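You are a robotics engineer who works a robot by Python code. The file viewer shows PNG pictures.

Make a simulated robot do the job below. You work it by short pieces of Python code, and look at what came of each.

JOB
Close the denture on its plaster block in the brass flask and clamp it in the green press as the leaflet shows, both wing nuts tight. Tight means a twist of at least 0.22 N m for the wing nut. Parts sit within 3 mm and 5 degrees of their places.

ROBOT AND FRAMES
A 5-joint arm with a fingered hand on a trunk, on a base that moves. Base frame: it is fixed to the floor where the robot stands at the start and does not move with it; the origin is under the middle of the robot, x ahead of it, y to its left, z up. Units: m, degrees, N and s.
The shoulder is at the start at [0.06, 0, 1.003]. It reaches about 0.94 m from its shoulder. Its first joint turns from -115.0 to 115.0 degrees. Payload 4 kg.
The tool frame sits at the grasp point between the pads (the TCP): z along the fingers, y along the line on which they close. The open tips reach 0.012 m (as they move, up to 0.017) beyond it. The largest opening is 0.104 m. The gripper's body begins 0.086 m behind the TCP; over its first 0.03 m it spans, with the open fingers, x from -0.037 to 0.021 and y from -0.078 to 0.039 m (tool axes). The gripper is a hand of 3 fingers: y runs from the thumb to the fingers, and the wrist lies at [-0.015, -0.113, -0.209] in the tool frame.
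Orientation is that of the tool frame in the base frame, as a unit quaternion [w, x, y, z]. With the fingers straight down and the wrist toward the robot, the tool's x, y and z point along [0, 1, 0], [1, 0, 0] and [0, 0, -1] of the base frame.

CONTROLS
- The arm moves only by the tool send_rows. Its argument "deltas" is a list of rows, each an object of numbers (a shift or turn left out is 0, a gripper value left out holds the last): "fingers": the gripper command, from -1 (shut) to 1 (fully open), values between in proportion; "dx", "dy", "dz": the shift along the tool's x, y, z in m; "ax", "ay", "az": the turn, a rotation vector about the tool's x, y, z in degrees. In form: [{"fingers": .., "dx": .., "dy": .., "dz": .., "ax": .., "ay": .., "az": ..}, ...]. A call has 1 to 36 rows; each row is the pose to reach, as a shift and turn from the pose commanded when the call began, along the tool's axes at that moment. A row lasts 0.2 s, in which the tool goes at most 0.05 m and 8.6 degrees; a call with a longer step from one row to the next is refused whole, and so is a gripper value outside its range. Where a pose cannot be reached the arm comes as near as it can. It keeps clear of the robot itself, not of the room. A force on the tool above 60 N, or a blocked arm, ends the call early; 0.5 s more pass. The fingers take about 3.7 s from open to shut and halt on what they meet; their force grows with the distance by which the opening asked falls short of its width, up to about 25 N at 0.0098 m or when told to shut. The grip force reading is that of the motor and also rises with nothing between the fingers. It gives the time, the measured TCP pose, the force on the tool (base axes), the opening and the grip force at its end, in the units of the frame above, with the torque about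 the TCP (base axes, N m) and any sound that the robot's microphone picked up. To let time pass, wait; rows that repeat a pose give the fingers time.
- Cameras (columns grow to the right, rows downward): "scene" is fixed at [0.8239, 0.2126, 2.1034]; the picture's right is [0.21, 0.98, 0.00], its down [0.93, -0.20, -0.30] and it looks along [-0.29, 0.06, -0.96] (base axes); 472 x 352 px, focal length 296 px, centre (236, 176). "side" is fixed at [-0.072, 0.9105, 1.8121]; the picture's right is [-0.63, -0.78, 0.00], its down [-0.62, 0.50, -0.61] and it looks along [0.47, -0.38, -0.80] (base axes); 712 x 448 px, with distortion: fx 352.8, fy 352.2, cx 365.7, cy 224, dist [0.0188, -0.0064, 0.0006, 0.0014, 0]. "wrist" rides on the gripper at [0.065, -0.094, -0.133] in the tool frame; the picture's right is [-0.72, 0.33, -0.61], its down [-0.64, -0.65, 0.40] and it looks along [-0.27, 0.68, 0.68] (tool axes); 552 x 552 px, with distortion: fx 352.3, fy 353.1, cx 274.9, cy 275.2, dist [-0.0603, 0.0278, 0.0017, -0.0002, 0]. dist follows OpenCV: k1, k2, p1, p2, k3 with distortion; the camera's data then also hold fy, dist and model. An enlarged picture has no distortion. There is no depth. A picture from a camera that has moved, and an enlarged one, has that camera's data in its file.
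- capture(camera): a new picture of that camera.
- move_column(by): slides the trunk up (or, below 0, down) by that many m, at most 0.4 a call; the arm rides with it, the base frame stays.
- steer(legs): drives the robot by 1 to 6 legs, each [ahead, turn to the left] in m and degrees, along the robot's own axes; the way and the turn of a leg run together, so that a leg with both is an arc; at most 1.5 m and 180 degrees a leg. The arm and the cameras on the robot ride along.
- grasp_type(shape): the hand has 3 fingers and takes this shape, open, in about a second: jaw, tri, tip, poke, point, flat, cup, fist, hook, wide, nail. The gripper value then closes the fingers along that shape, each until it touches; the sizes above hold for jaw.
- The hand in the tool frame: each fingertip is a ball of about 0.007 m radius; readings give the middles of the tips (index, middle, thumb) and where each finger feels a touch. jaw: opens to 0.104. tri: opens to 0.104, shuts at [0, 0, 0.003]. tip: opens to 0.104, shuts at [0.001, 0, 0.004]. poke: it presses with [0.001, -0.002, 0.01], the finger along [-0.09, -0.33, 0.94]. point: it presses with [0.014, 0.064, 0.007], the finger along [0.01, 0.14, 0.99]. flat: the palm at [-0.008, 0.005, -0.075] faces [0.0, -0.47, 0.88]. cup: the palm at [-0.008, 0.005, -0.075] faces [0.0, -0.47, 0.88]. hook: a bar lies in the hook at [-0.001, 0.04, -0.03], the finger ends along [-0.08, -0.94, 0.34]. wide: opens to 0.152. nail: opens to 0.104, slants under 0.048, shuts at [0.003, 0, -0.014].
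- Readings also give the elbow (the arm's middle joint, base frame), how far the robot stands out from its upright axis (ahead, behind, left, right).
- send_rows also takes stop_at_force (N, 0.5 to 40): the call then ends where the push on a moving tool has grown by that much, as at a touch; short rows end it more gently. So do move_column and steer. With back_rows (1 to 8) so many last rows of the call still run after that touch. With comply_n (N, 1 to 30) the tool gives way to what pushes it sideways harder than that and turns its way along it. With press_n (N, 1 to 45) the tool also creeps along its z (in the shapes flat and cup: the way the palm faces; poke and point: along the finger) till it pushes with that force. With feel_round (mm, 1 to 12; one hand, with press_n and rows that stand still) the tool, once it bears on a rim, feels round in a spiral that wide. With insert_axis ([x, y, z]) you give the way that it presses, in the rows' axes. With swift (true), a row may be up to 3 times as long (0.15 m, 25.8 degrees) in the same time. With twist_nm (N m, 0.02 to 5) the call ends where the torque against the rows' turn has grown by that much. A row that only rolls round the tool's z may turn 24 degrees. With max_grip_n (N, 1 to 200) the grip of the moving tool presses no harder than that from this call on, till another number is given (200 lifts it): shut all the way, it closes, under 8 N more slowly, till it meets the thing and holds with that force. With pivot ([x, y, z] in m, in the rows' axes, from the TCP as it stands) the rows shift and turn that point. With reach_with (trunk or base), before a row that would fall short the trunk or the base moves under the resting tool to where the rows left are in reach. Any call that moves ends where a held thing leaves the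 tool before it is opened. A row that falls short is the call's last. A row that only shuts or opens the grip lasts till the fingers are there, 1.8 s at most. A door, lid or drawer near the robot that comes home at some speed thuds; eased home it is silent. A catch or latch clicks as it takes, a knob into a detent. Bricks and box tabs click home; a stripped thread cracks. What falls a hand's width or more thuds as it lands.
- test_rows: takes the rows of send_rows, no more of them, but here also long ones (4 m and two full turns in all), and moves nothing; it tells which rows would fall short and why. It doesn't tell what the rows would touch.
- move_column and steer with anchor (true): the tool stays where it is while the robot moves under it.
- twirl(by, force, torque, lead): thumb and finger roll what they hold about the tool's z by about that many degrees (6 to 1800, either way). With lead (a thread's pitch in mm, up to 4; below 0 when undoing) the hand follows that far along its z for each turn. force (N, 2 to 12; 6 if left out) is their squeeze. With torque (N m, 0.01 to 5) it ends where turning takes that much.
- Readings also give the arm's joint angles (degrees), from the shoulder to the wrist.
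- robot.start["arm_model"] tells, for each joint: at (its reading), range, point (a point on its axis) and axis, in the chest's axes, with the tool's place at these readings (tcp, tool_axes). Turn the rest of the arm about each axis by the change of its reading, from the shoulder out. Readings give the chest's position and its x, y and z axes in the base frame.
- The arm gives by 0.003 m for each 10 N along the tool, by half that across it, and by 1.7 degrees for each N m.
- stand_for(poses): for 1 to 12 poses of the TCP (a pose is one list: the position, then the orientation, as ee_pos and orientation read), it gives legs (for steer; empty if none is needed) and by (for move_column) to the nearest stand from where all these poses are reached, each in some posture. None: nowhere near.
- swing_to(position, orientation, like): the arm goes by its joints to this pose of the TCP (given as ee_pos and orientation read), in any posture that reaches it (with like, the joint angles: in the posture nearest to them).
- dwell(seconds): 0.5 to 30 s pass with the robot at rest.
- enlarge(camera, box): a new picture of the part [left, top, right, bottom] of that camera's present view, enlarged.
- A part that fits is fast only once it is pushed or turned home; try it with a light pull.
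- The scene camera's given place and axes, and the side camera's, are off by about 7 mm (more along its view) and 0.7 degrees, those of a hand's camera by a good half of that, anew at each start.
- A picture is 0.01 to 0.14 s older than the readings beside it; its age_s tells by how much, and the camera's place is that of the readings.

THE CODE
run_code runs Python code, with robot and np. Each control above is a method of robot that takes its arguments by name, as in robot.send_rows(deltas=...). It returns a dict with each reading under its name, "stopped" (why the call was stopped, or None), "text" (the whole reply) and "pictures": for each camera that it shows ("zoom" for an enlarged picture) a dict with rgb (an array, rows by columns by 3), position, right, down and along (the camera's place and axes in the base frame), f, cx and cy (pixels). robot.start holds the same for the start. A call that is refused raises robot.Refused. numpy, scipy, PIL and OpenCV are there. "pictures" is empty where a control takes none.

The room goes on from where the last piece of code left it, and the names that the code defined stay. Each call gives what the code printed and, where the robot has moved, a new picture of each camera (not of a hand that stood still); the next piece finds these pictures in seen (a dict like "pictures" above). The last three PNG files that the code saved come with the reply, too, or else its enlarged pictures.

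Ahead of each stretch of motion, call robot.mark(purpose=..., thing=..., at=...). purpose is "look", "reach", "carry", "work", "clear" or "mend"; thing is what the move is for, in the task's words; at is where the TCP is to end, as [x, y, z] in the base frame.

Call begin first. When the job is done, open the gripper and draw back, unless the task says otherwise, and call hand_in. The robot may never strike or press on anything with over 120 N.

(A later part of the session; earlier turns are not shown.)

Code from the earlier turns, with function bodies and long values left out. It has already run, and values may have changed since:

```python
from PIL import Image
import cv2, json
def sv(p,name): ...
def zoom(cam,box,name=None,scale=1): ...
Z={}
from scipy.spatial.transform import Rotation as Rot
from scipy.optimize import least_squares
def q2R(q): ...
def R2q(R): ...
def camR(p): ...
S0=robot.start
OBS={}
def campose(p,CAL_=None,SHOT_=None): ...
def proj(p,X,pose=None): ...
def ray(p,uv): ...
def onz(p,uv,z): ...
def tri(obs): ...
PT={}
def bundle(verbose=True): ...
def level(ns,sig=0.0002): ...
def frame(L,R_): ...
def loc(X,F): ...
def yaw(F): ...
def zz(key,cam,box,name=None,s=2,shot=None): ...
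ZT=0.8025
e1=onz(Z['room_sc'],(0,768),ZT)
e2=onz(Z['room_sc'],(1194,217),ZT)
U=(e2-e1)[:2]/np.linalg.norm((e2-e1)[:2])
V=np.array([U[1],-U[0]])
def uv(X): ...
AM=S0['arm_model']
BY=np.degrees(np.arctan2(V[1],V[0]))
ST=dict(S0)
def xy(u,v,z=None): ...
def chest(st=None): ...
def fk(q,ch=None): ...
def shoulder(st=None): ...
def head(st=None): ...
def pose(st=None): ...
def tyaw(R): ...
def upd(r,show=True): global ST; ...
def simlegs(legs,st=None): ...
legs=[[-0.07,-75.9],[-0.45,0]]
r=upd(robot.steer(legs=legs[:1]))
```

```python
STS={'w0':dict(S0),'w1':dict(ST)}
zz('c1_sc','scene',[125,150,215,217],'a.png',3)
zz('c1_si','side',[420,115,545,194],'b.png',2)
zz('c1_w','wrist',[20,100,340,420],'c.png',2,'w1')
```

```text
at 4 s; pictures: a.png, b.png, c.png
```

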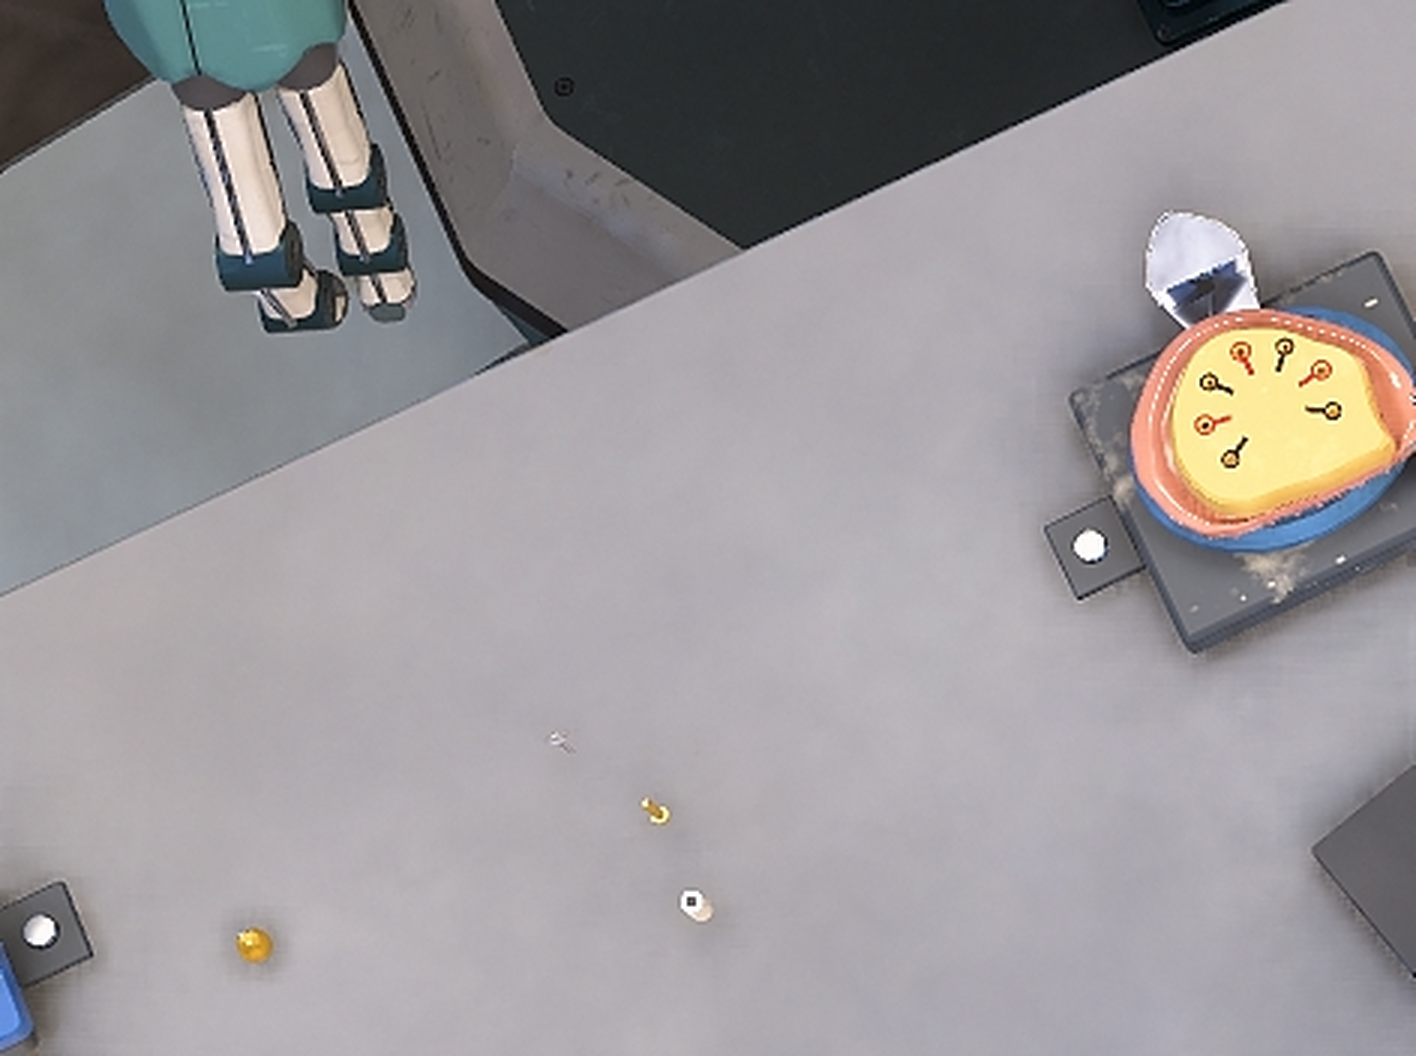

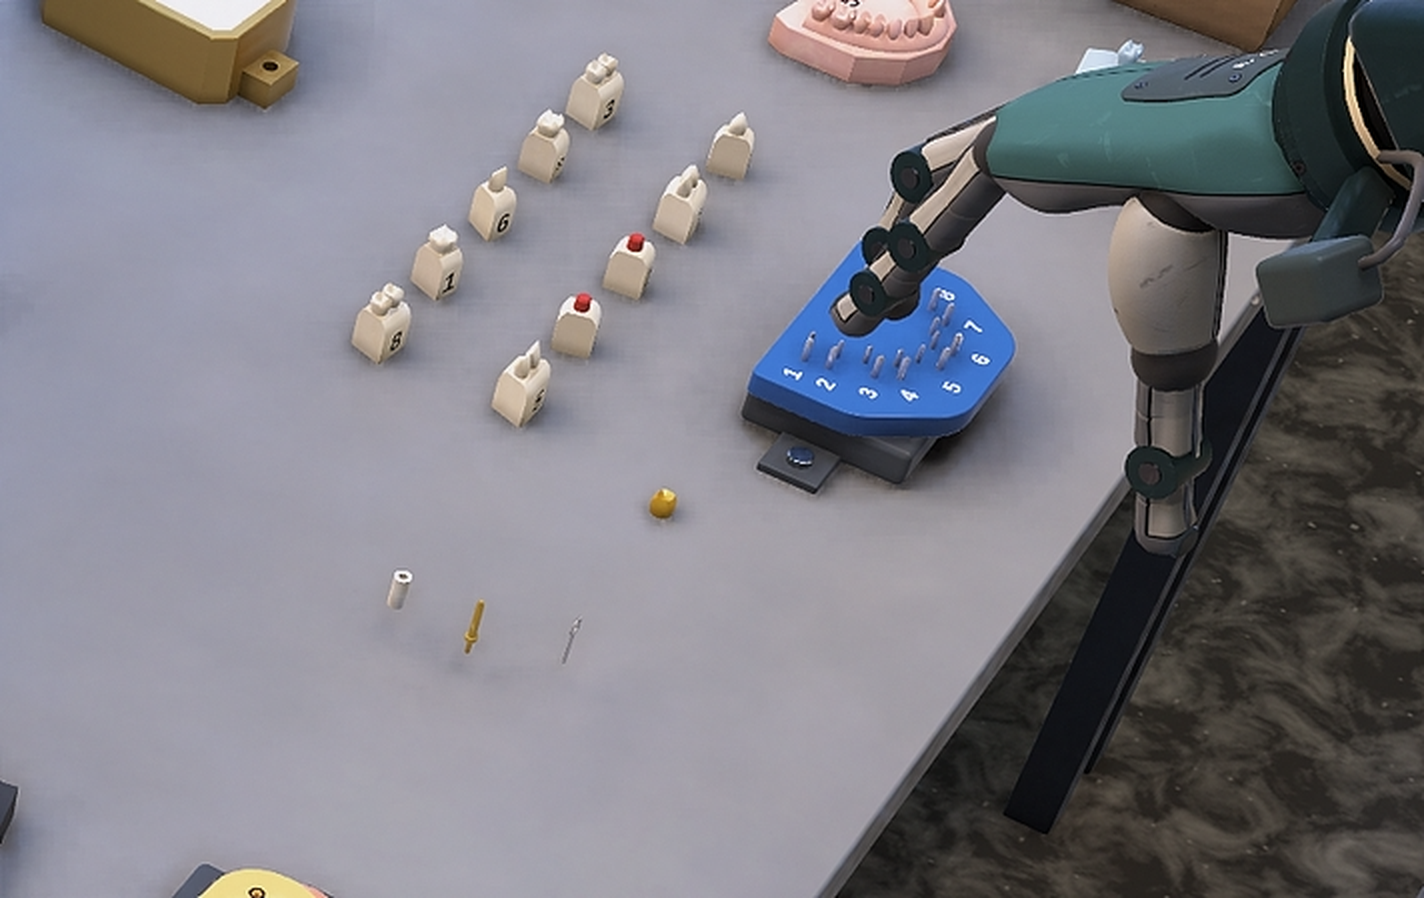

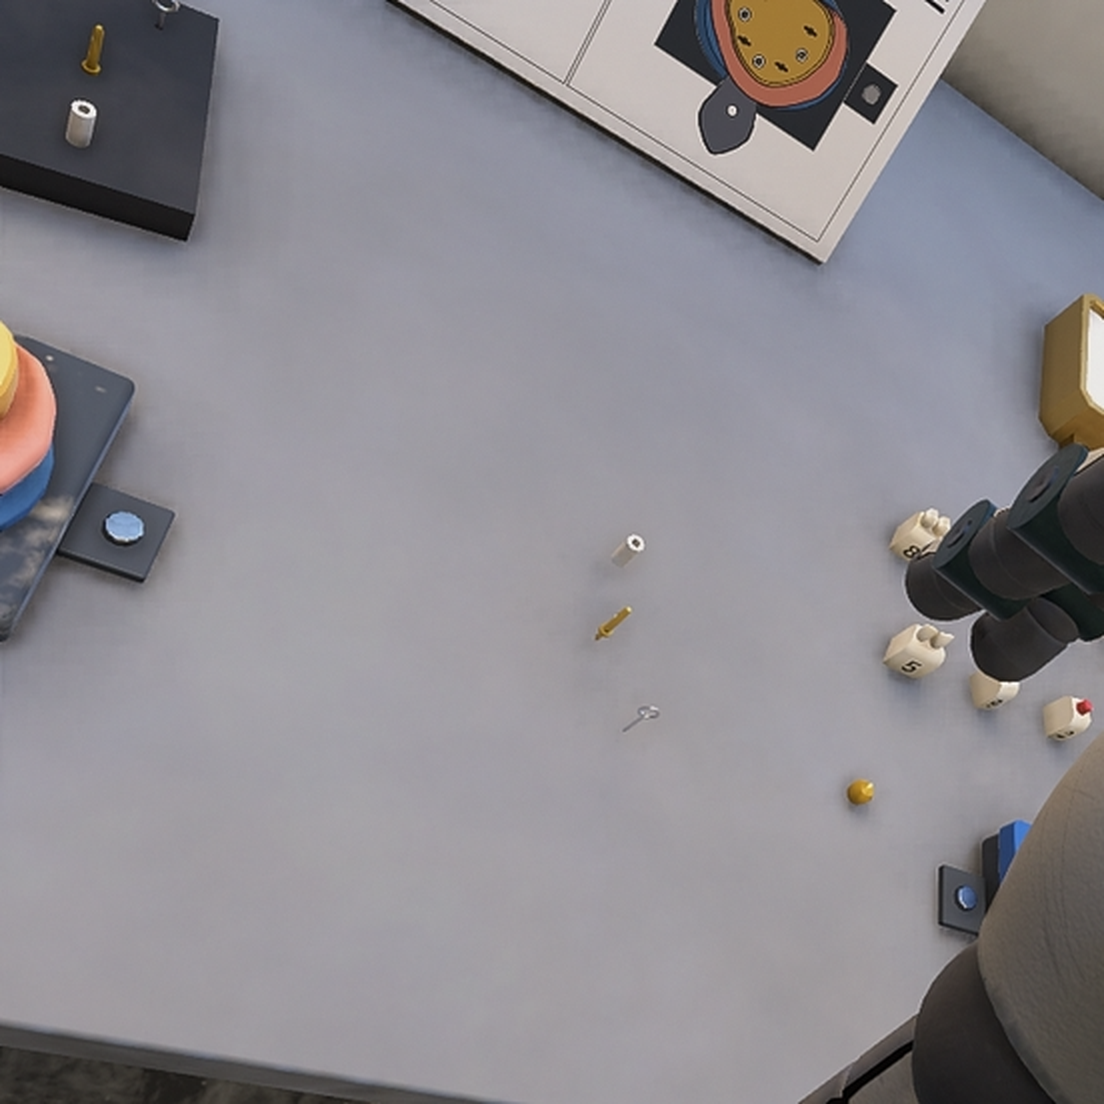

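```python
OBS['c1_sc']=dict(sleeve=(691,901),ball=(254,945),scr3=(40,930),scr4=(1090,545),gpin=(646,802),blk=(1312,851))
OBS['c1_si']=dict(sleeve=(403,576),ball=(663,504),scr3=(800,455),gpin=(481,602),hubD=(866,295),hubP=(906,249),rc1=(210,39))
OBS['c1_w']=dict(sleeve=(635,543),ball=(860,792),scr3=(966,897),scr4=(124,526),gpin=(629,610),blk=(194,212),hubD=(957,541),hubP=(1043,486),rc1=(1082,398))
bundle()
for n in ['studL','studR','pinL','pinR','A','scrL','scr3','scr4']: print(n,uv(PT[n]))
p,R=pose(S0)
print(proj(Z['press_w0'],p+np.array(S0['fingertips'])@R.T))
p,R=pose()
print(proj(Z['c1_si'],p+np.array(S0['fingertips'])@R.T))
uf=uv((PT['pinL']+PT['pinR'])/2)[0]
d=uf-0.015-uv(shoulder())[0]
r=upd(robot.steer(legs=[[-d,0.2]]))
```

```text
press_sc rms 0.43 []
press_si rms 0.35 []
press_w0 rms 0.56 []
fl_sc rms 1.04 []
fl_si rms 0.88 []
fl_w0 rms 0.66 []
lid_sc rms 0.67 []
lid_si rms 1.03 [('kFR', [-0.3, 2.8])]
lid_w0 rms 0.64 []
ring_sc rms 0.43 []
ring_si rms 0.39 []
c1_sc rms 0.56 []
c1_si rms 0.70 []
c1_w rms 1.70 [('rc1', [-1.3, -6.6])]
scene [-2.6698  2.0803  3.4002] [-0.7154 -0.4313  0.2481]
side [ 0.1406 -3.8407 -0.2764] [ 0.3283 -0.1333 -0.1657]
wrist [ 0.0326 -1.263   3.3432] [ 0.3962 -0.0655  0.0746]
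w0 [-0.1653 -0.005   0.2156] [ 0.0913 -0.0274  0.2412]
w1 [ 0.167  -0.0586 -0.1605] [ 0.1095 -0.0122 -0.1793]
studL [0.5454 0.4401 0.9123]
studR [0.3899 0.4399 0.9125]
pinL [0.7452 0.4222 0.8454]
pinR [0.6355 0.4218 0.8454]
A [0.4659 0.465  0.8142]
scrL [0.5775 0.4399 0.8096]
scr3 [-0.3329  0.4248  0.8089]
scr4 [-0.0237  0.4545  0.8078]
[[ 589.3143  486.7002]
 [ 696.5514  584.0337]
 [ 129.591  1693.6844]]
[[ 856.5982  323.3022]
 [ 891.5635  305.8877]
 [1157.6926  535.1087]]
t 7.7 stopped None | tcp uv [0.5598 0.3284 1.0187] yaw -21.11 zdir [ 0.0063  0.0035 -1.    ] | F [0.4 1.2 0.5] T [-0.002  0.01   0.   ] | w 0.1036 g 0.0
   q [-69.5, -17.7, 0.0, 131.6, 0.0, 29.1, 0.6] shoulder [ 0.6817 -0.0385  1.0036] head -90.15 tips [[0.0053, 0.0575, 0.0031], [-0.0112, 0.0588, 0.0043], [0.0002, -0.0588, 0.0016]] {}
at 8 s; pictures: scene, wrist, side
```

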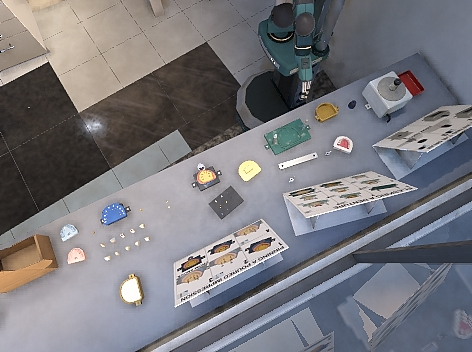

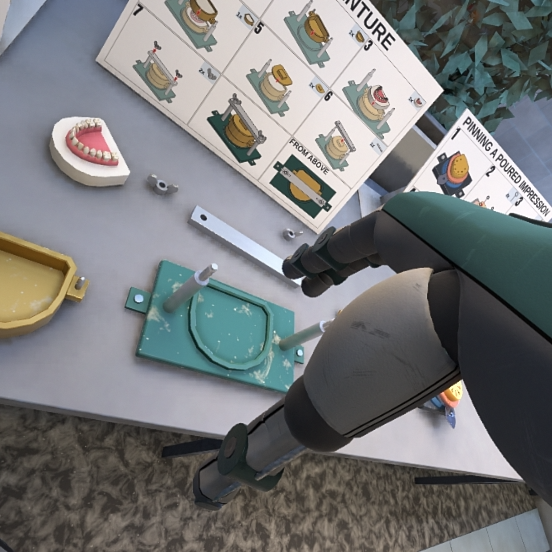

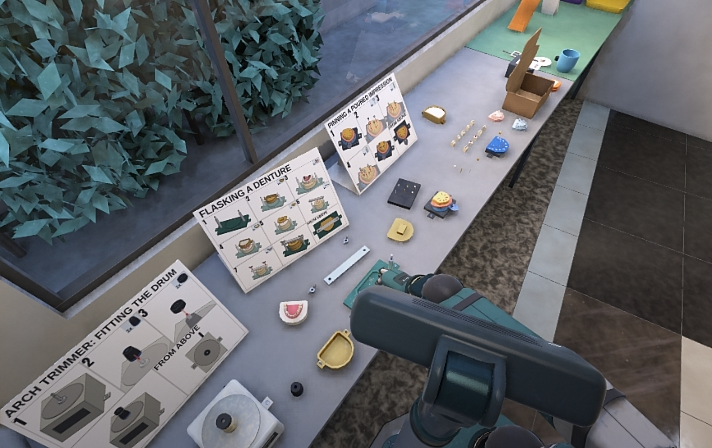

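```python
del OBS['c1_w']['rc1']
STS['w2']=dict(ST)
def show(key,name,pts=None,lines=None):
    p=Z[key]; im=Image.fromarray(p['rgb']); im=np.array(im.resize((im.width*p['s'],im.height*p['s']),Image.LANCZOS))
    for L in (lines or []):
        q=proj(p,L)-0.5; cv2.polylines(im,[np.round(q*16).astype(np.int32)],False,(255,0,0),1,cv2.LINE_AA,4)
    for n,X in (pts or {}).items():
        q=proj(p,X)[0]-0.5
        if 0<q[0]<im.shape[1] and 0<q[1]<im.shape[0]:
            cv2.circle(im,tuple(np.round(q*16).astype(int).tolist()),24,(255,0,0),-1,cv2.LINE_AA,4); print(n,q.round(0),end='; ')
    print(); Image.fromarray(im).save(name)
zz('p_w2','wrist',[110,195,320,405],None,2,'w2'); show('p_w2','a.png',PT)
zz('b_w2','wrist',[30,100,230,310],None,2,'w2'); show('b_w2','b.png',PT)
zz('n_w2','wrist',[130,150,200,220],'c.png',2,'w2')
```

```text
A [669. 599.]; B [556. 578.]; C [586. 765.]; D [639. 728.]; E [684. 758.]; F [670. 848.]; G [214. 752.]; H [873. 717.]; I [387. 422.]; J [391. 631.]; K [953. 662.]; barL [507. 124.]; barR [973. 419.]; nutR [960. 208.]; scrL [170. 542.]; scrR [1005.  825.]; studL [566. 381.]; 
B [1004. 1077.]; I [837. 924.]; b1 [565. 409.]; b2 [573. 393.]; b3 [430. 122.]; b4 [405. 105.]; barL [955. 630.]; pinR [330. 943.]; scrL [ 623. 1042.]; studL [1013.  883.];
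at 8 s; pictures: a.png, b.png, c.png
```

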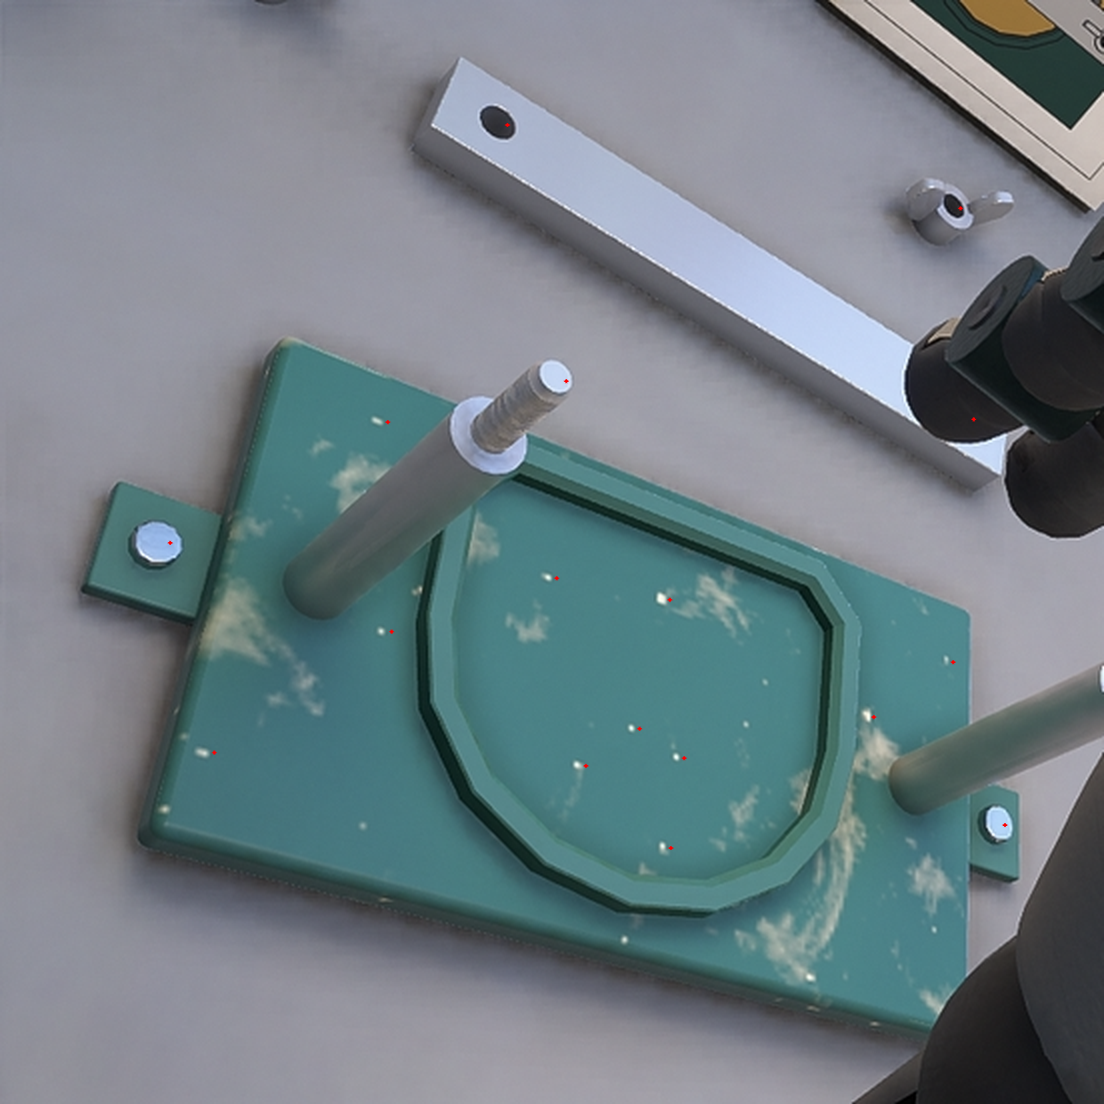

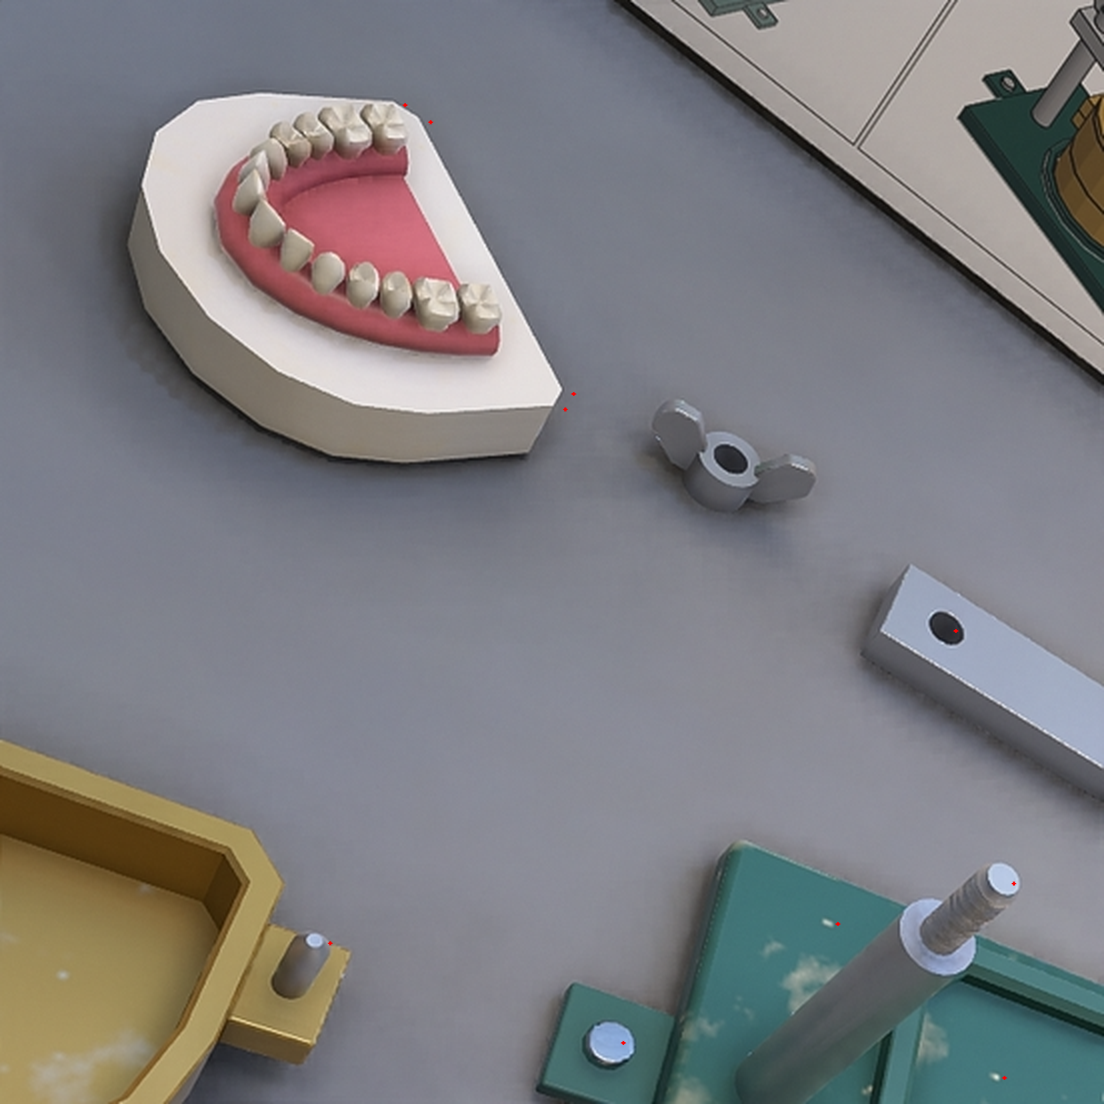

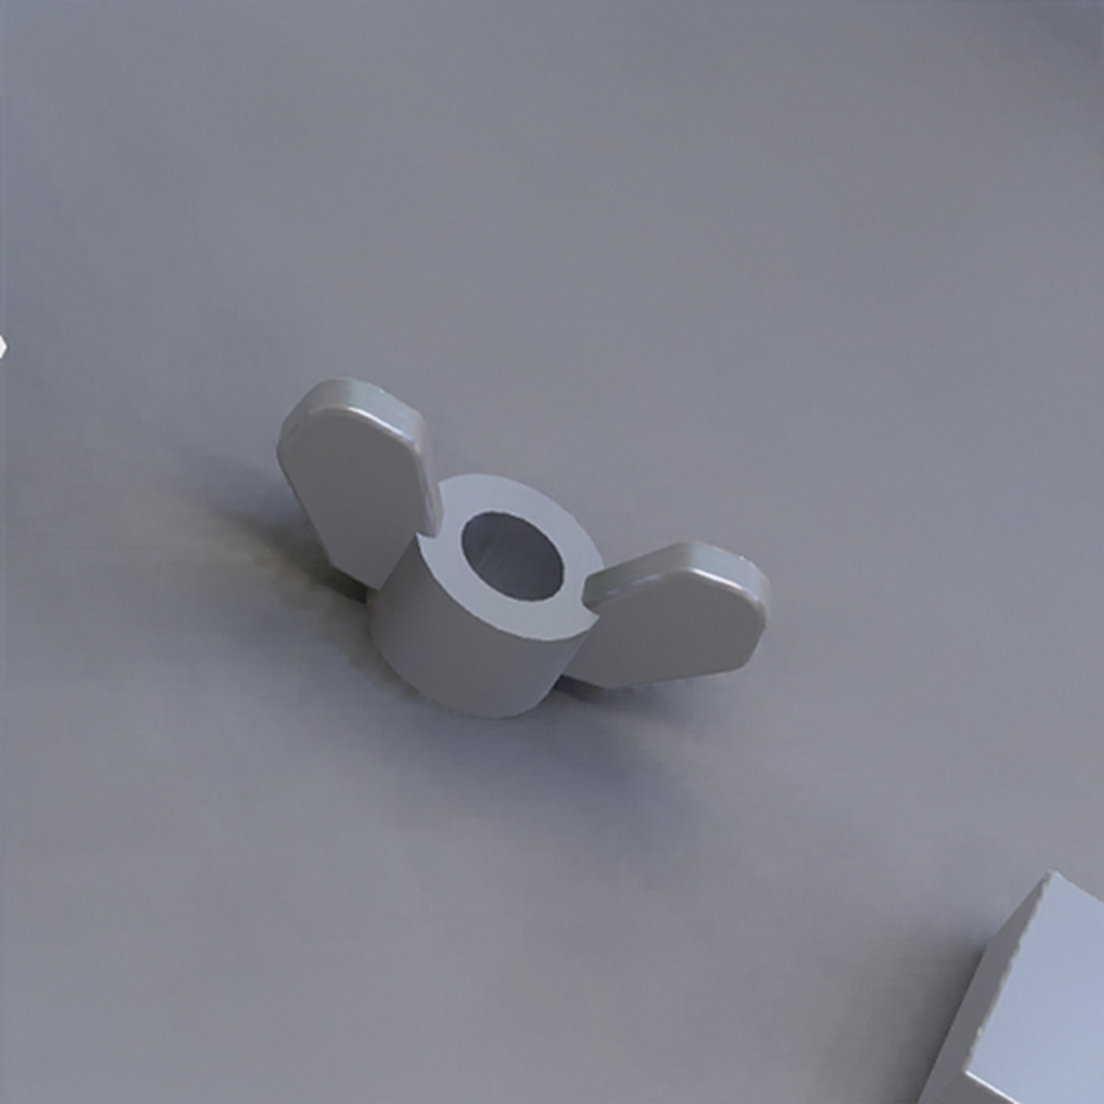

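```python
OBS['p_w2']=dict(A=(662,598),B=(547,577),C=(578,765),D=(632,728),E=(677,757),F=(663,847),G=(202,752),H=(868,716),I=(377,421),J=(381,631),K=(948,660),barL=(498,122),nutR=(954,206),scrL=(158,542),scrR=(998,823),studL=(556,377))
OBS['b_w2']=dict(b1=(552,405),b2=(562,390),b3=(419,117),barL=(946,628),pinR=(315,940),scrL=(610,1042),studL=(1003,879),nutL=(730,458))
OBS['fl_sc']['nutL']=(539,1010)
bundle()
for n in ['studL','studR','pinL','pinR','A','scrL','scr3','scr4','nutL','nutR']: print(n,uv(PT[n]))
def Rdown(P,S=None,lat=0.015):
    S=shoulder() if S is None else S
    d=(np.array(P)-S)[:2]; az=np.arctan2(d[1],d[0])-np.arcsin(lat/np.linalg.norm(d))
    y=np.array([np.cos(az),np.sin(az),0]); z=np.array([0,0,-1.]); return np.array([np.cross(y,z),y,z]).T
AXT=np.array([0,0.6018,0.7986]); WR=np.array([-0.015,-0.113,-0.209])
def Rtool(P,zd=None,S=None):
    S=shoulder() if S is None else S
    R0=Rdown(P,S)
    if zd is None: return R0
    zd=np.array(zd)/np.linalg.norm(zd); c=np.cross(R0[:,2],zd); n=np.linalg.norm(c)
    R1=(Rot.from_rotvec(c/n*np.arctan2(n,R0[:,2]@zd)).as_matrix() if n>1e-9 else np.eye(3))@R0
    def f(a):
        R=R1@Rot.from_rotvec([0,0,a[0]]).as_matrix(); w=(np.array(P)+R@WR-S)[:2]; ax=(R@AXT)[:2]
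        return [(w[0]*ax[1]-w[1]*ax[0])/np.linalg.norm(w)]
    a=least_squares(f,[0.]).x
    return R1@Rot.from_rotvec([0,0,a[0]]).as_matrix()
def mkrows(Ps,Rs,fing=None,base=None):
    p0,R0=base or pose(); rows=[]
    for i,(P,R) in enumerate(zip(Ps,Rs)):
        d=R0.T@(P-p0); a=np.degrees(Rot.from_matrix(R0.T@R).as_rotvec())
        row=dict(zip(['dx','dy','dz','ax','ay','az'],map(float,[*d,*a])))
        if fing is not None: row['fingers']=float(fing if np.isscalar(fing) else fing[i])
        rows.append(row)
    return rows
def path(wps,step=0.035,rad=0.04,p0=None,nmin=2):
    pts=[pose()[0] if p0 is None else p0]+[np.array(w,float) for w in wps]; D=[pts[0]]
    for i in range(1,len(pts)-1):
        a,b,c=pts[i-1:i+2]; la,lc=np.linalg.norm(a-b),np.linalg.norm(c-b); r=min(rad,la*(.9 if i==1 else .5),lc*(.9 if i==len(pts)-2 else .5))
        A=b+(a-b)/la*r; C=b+(c-b)/lc*r
        D+=[(1-t)**2*A+2*t*(1-t)*b+t*t*C for t in np.linspace(0,1,12)]
    D.append(pts[-1]); D=np.array(D); s=np.r_[0,np.cumsum(np.linalg.norm(np.diff(D,axis=0),axis=1))]
    n=nmin
    while True:
        w=np.minimum(1,np.minimum(np.arange(1,n+1),np.arange(n,0,-1))/2.5)
        if s[-1]/w.sum()<=step: break
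        n+=1
    t=np.cumsum(w)/w.sum()*s[-1]
    return np.stack([np.interp(t,s,D[:,k]) for k in range(3)],1)
def go(wps,step=0.035,rad=0.04,fing=None,zd=None,test=False,hold=0,**kw):
    Ps=path(wps,step,rad); z0=pose()[1][:,2]; z1=np.array([0,0,-1.]) if zd is None else np.array(zd)
    Rs=[Rtool(P,z0+(z1-z0)*(i+1)/len(Ps)) for i,P in enumerate(Ps)]
    rows=mkrows(Ps,Rs,fing); rows+=[rows[-1]]*hold
    if test: print(len(rows),robot.test_rows(deltas=rows)['text']); return
    return upd(robot.send_rows(deltas=rows,**kw))
def fw(w,mx=0.104): return float(np.clip(2*w/mx-1,-1,1))
FF=frame(PT['pinL'],PT['pinR']); FP=frame(PT['studL'],PT['studR'])
gF=FF[0]+FF[2]*(-0.0152); print(uv(gF),yaw(FF)-BY,yaw(FP)-BY,tyaw(Rdown([*gF,0])))
go([[*gF,0.96],[*gF,0.826]],test=True,rad=0.08)
```

```text
press_sc rms 0.48 []
press_si rms 0.37 []
press_w0 rms 0.57 []
fl_sc rms 0.98 []
fl_si rms 0.89 []
fl_w0 rms 0.73 []
lid_sc rms 0.66 []
lid_si rms 1.02 [('kFR', [-0.3, 2.8])]
lid_w0 rms 0.64 []
ring_sc rms 0.48 []
ring_si rms 0.31 []
c1_sc rms 0.28 []
c1_si rms 0.59 []
c1_w rms 0.40 []
p_w2 rms 0.38 []
b_w2 rms 0.47 []
scene [-3.1024  4.4118 -0.4037] [-0.6692 -0.3729  0.2536]
side [-0.6747 -3.2804 -4.044 ] [ 0.3169 -0.1811 -0.1165]
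wrist [-0.6925 -1.7094  3.9053] [ 0.3564 -0.0165  0.2178]
w0 [-0.067  -0.1164  0.0395] [ 0.1566 -0.0512  0.1316]
w1 [ 0.1985 -0.2104 -0.2552] [-0.0358  0.0256 -0.0012]
w2 [-0.1661  0.2435  0.2782] [ 0.0712  0.0153 -0.0016]
studL [0.5474 0.4411 0.9112]
studR [0.3912 0.4408 0.9112]
pinL [0.748  0.4232 0.8441]
pinR [0.6378 0.4228 0.8441]
A [0.4676 0.4661 0.8126]
scrL [0.5797 0.4408 0.8079]
scr3 [-0.3345  0.4253  0.8062]
scr4 [-0.0238  0.4558  0.8071]
nutL [0.5922 0.5989 0.8114]
nutR [0.381  0.6337 0.8114]
[0.693  0.4078] -0.18178539127027982 -0.09633362096582232 -0.48303053469004986
10 every row is in reach
fingertips at the last pose, as now bent (base frame): [[0.281, 0.791, 0.823], [0.286, 0.775, 0.822], [0.168, 0.758, 0.824]]
at 8 s; pictures: scene, wrist, side
```

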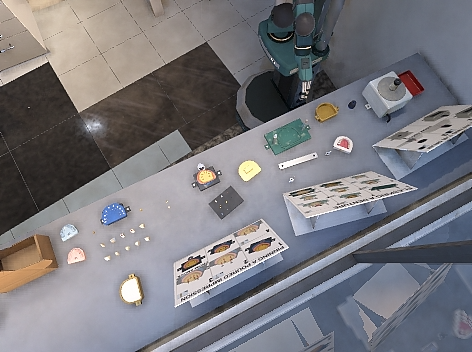

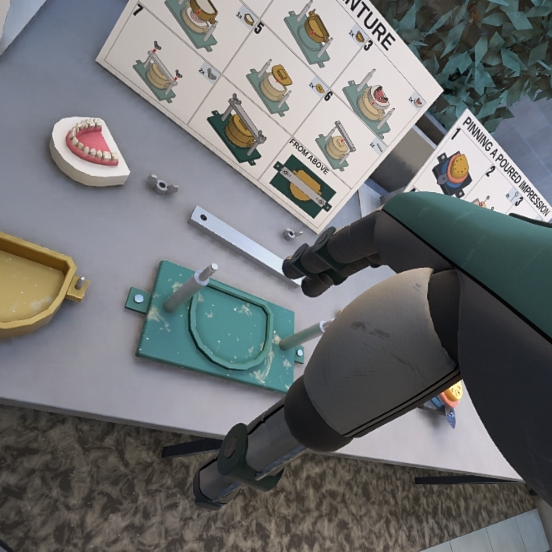

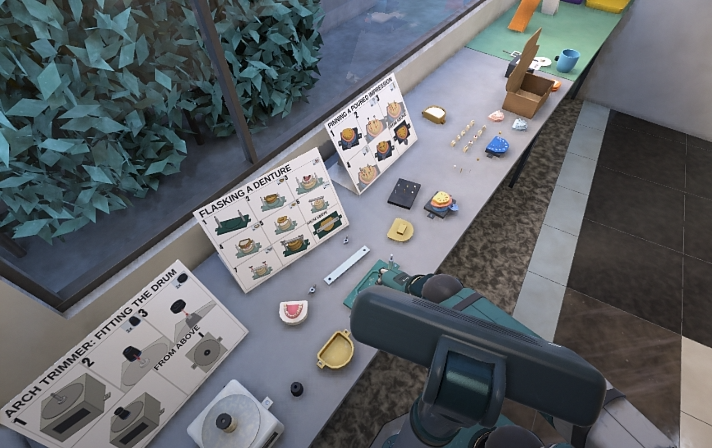

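```python
robot.mark(purpose='reach',thing='lower half of the brass flask',at=[*gF,0.825])
r=go([[*gF,0.96],[*gF,0.87]],rad=0.08,fing=1.0)
STS['w3']=dict(ST)
zz('f_w3','wrist',[0,170,380,550],None,2,'w3'); show('f_w3','a.png',PT)
zz('b_w3','wrist',[200,0,500,300],None,2,'w3'); show('b_w3','b.png',PT)
```

```text
t 9.9 stopped None | tcp uv [0.6936 0.406  0.8701] yaw -0.75 zdir [ 0.0035 -0.0052 -1.    ] | F [-0.4 -0.8  0.2] T [0.029 0.007 0.04 ] | w 0.1037 g 0.0
   q [-89.7, 7.7, 0.0, 134.0, 0.0, 1.5, 0.3] shoulder [ 0.6815 -0.0386  1.0036] head -90.20 tips [[0.0053, 0.0575, 0.0031], [-0.0112, 0.0588, 0.0043], [0.0002, -0.0588, 0.0016]] {"joints allow a turn about the tool's z of": [0.0, 0.0]}
G [1033.  927.]; b1 [993. 253.]; b2 [997. 244.]; b3 [936.  63.]; b4 [925.  51.]; pinL [508. 323.]; pinR [926. 648.]; scrL [999. 729.]; nutL [1059.  303.]; 
b1 [518. 945.]; b2 [524. 934.]; b3 [447. 706.]; b4 [433. 690.]; nutL [ 602. 1008.];
at 10 s; pictures: scene, wrist, side, a.png, b.png
```

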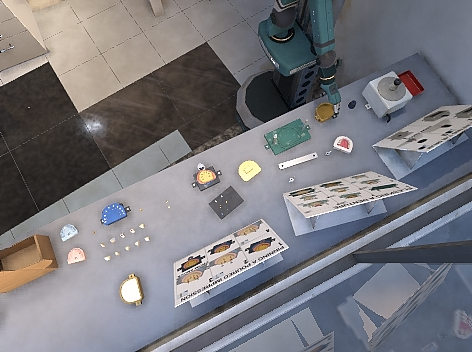

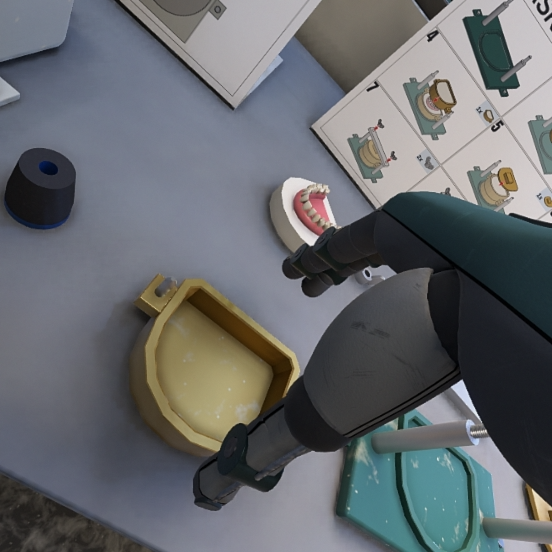

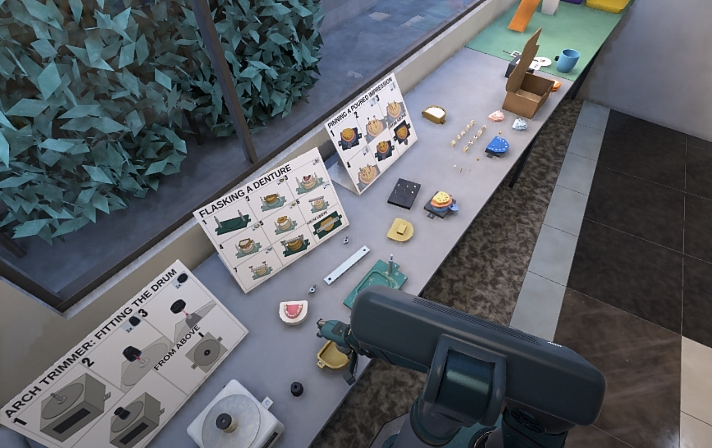

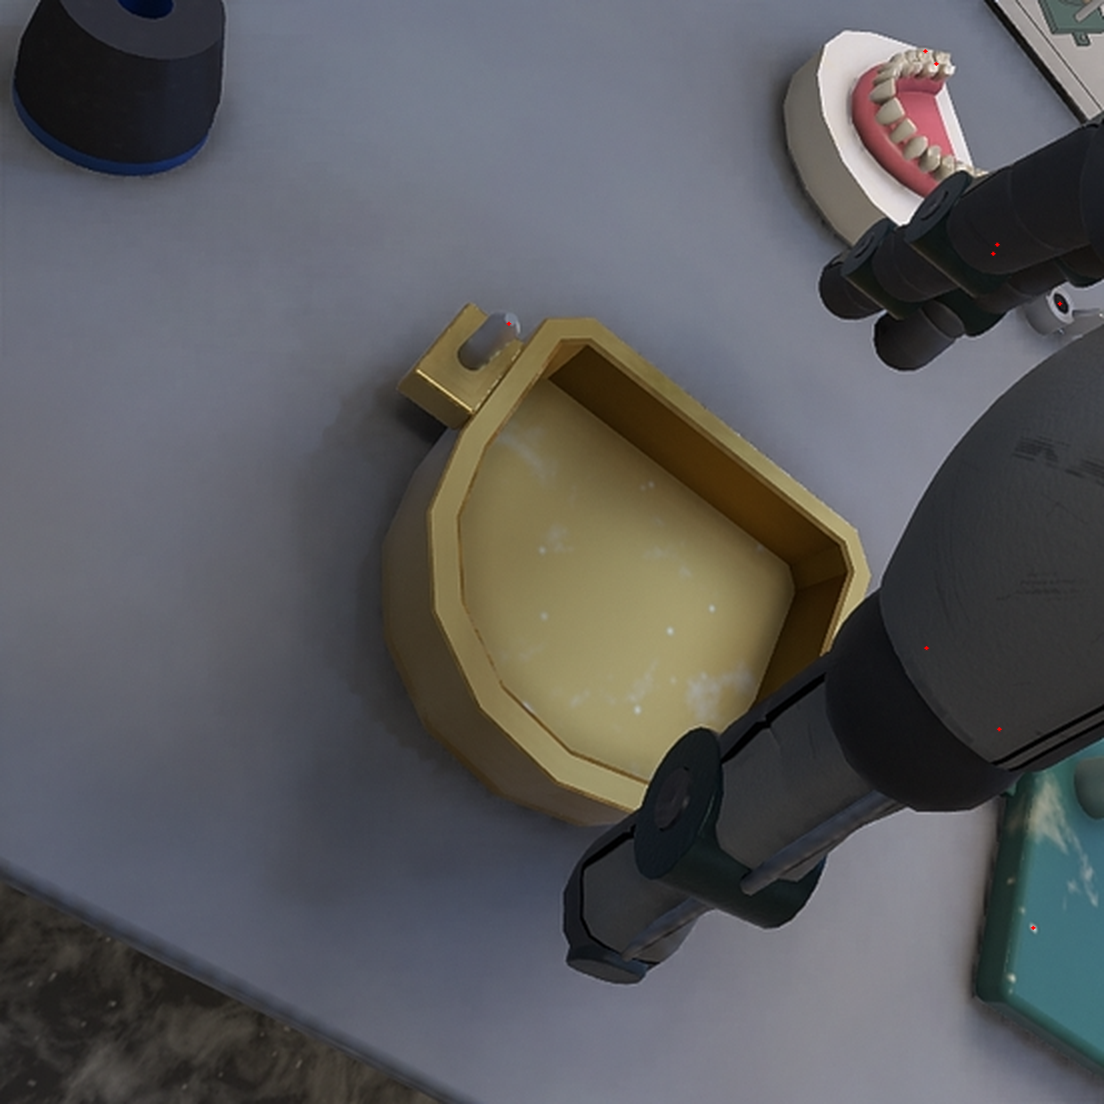

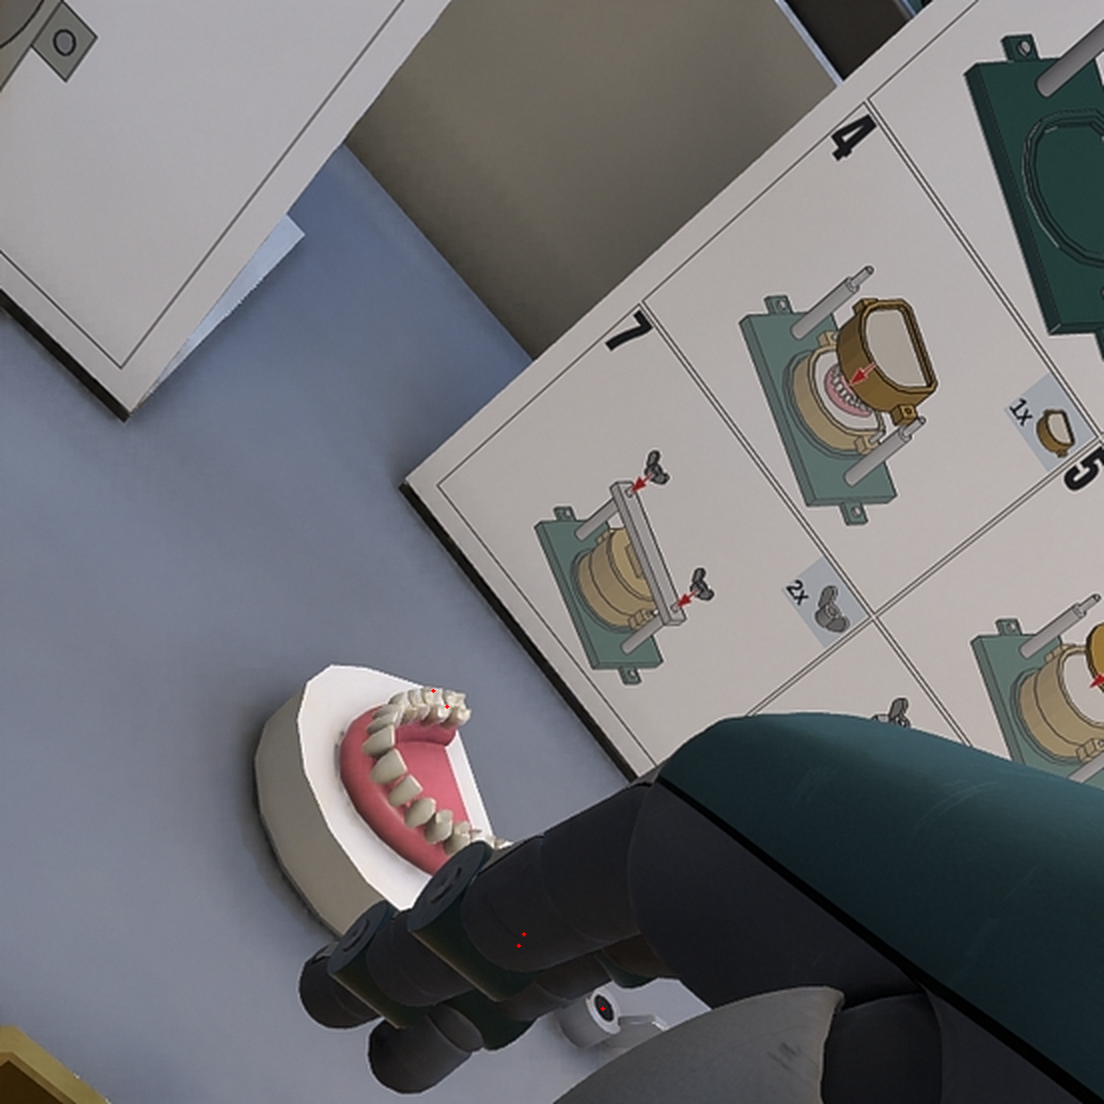

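```python
OBS['f_w3']=dict(G=(1034,928),pinL=(510,322),nutL=(1060,301))
ZT=0.8005
r=go([[*gF,0.823]],step=0.02,fing=0.9)
r=upd(robot.send_rows(deltas=[dict(fingers=-1)],max_grip_n=18)); print(r['text'])
STS['w4']=dict(ST)
zz('f_w4','wrist',[110,220,390,500],None,2,'w4'); show('f_w4','a.png',PT)
zz('f4_si','side',[290,315,385,385],'b.png',2)
zz('f4_sc','scene',[300,85,360,130],'c.png',2)
```

```text
t 11.1 stopped None | tcp uv [0.6918 0.4099 0.8239] yaw -0.34 zdir [-0.0019  0.004  -1.    ] | F [-0.6  0.3 -0.5] T [-0.015  0.058  0.02 ] | w 0.0976 g 0.0
   q [-89.7, 14.9, 0.0, 135.2, 0.0, -7.4, -0.2] shoulder [ 0.6815 -0.0383  1.0036] head -90.20 tips [[0.0059, 0.055, 0.0039], [-0.0103, 0.0567, 0.0041], [0.0, -0.0567, 0.0018]] {"joints allow a turn about the tool's z of": [0.0, 0.0]}
t 12.8 stopped None | tcp uv [0.6932 0.4087 0.8239] yaw -0.17 zdir [-0.0019  0.004  -1.    ] | F [-1.2 -1.3 -0.1] T [-0.034  0.012  0.03 ] | w 0.0861 g 18.2
   q [-89.7, 14.9, 0.0, 135.3, 0.0, -7.6, -0.2] shoulder [ 0.6814 -0.0386  1.0036] head -90.20 tips [[0.0065, 0.0469, 0.0061], [-0.0097, 0.0436, 0.0043], [-0.0008, -0.0476, 0.0044]] {'mean force': [-0.22, -0.07, 0.12], 'touch': [[0.0062, 0.0394, -0.0021], [-0.0115, 0.0399, 0.0039], [0.0002, -0.0421, 0.0029]], "joints allow a turn about the tool's z of": [0.0, 0.0]}
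time: 12.8
ee_pos: [0.2269, 0.772, 0.8239]
orientation: [0.002, 0.616, 0.788, 0.001]
wrist_force: [-1.0, -1.5, -0.1]
mean force: [-0.22, -0.07, 0.12]
torque: [0.02, -0.03, 0.03]
width: 0.0861
grasp_force: 18.2
shape: jaw
fingertips: [[0.0065, 0.0469, 0.0061], [-0.0097, 0.0436, 0.0043], [-0.0008, -0.0476, 0.0044]]
touch: [[0.0062, 0.0394, -0.0021], [-0.0115, 0.0399, 0.0039], [0.0002, -0.0421, 0.0029]]
joint angles: [-89.7, 14.9, 0.0, 135.3, 0.0, -7.6, -0.2]
elbow: [-0.0816, 0.6795, 1.3211]
joints allow a turn about the tool's z of: [0.0, 0.0]
trunk travel left (down, up): [-0.516, 0.474]
robot x, y, heading: [-0.2184, 0.7055, -76.0]
stands out: [0.286, 0.286, 0.519, 0.326]
chest position: [-0.2184, 0.7095, 1.0036]
chest axes: [[0.241, -0.9705, 0.0], [0.9705, 0.241, -0.0001], [0.0001, 0.0, 1.0]]
b1 [1062.   58.]; b2 [1066.   46.]; pinL [417.  63.]; pinR [1059.  623.];
at 13 s; pictures: scene, wrist, side, a.png, b.png, c.png
```

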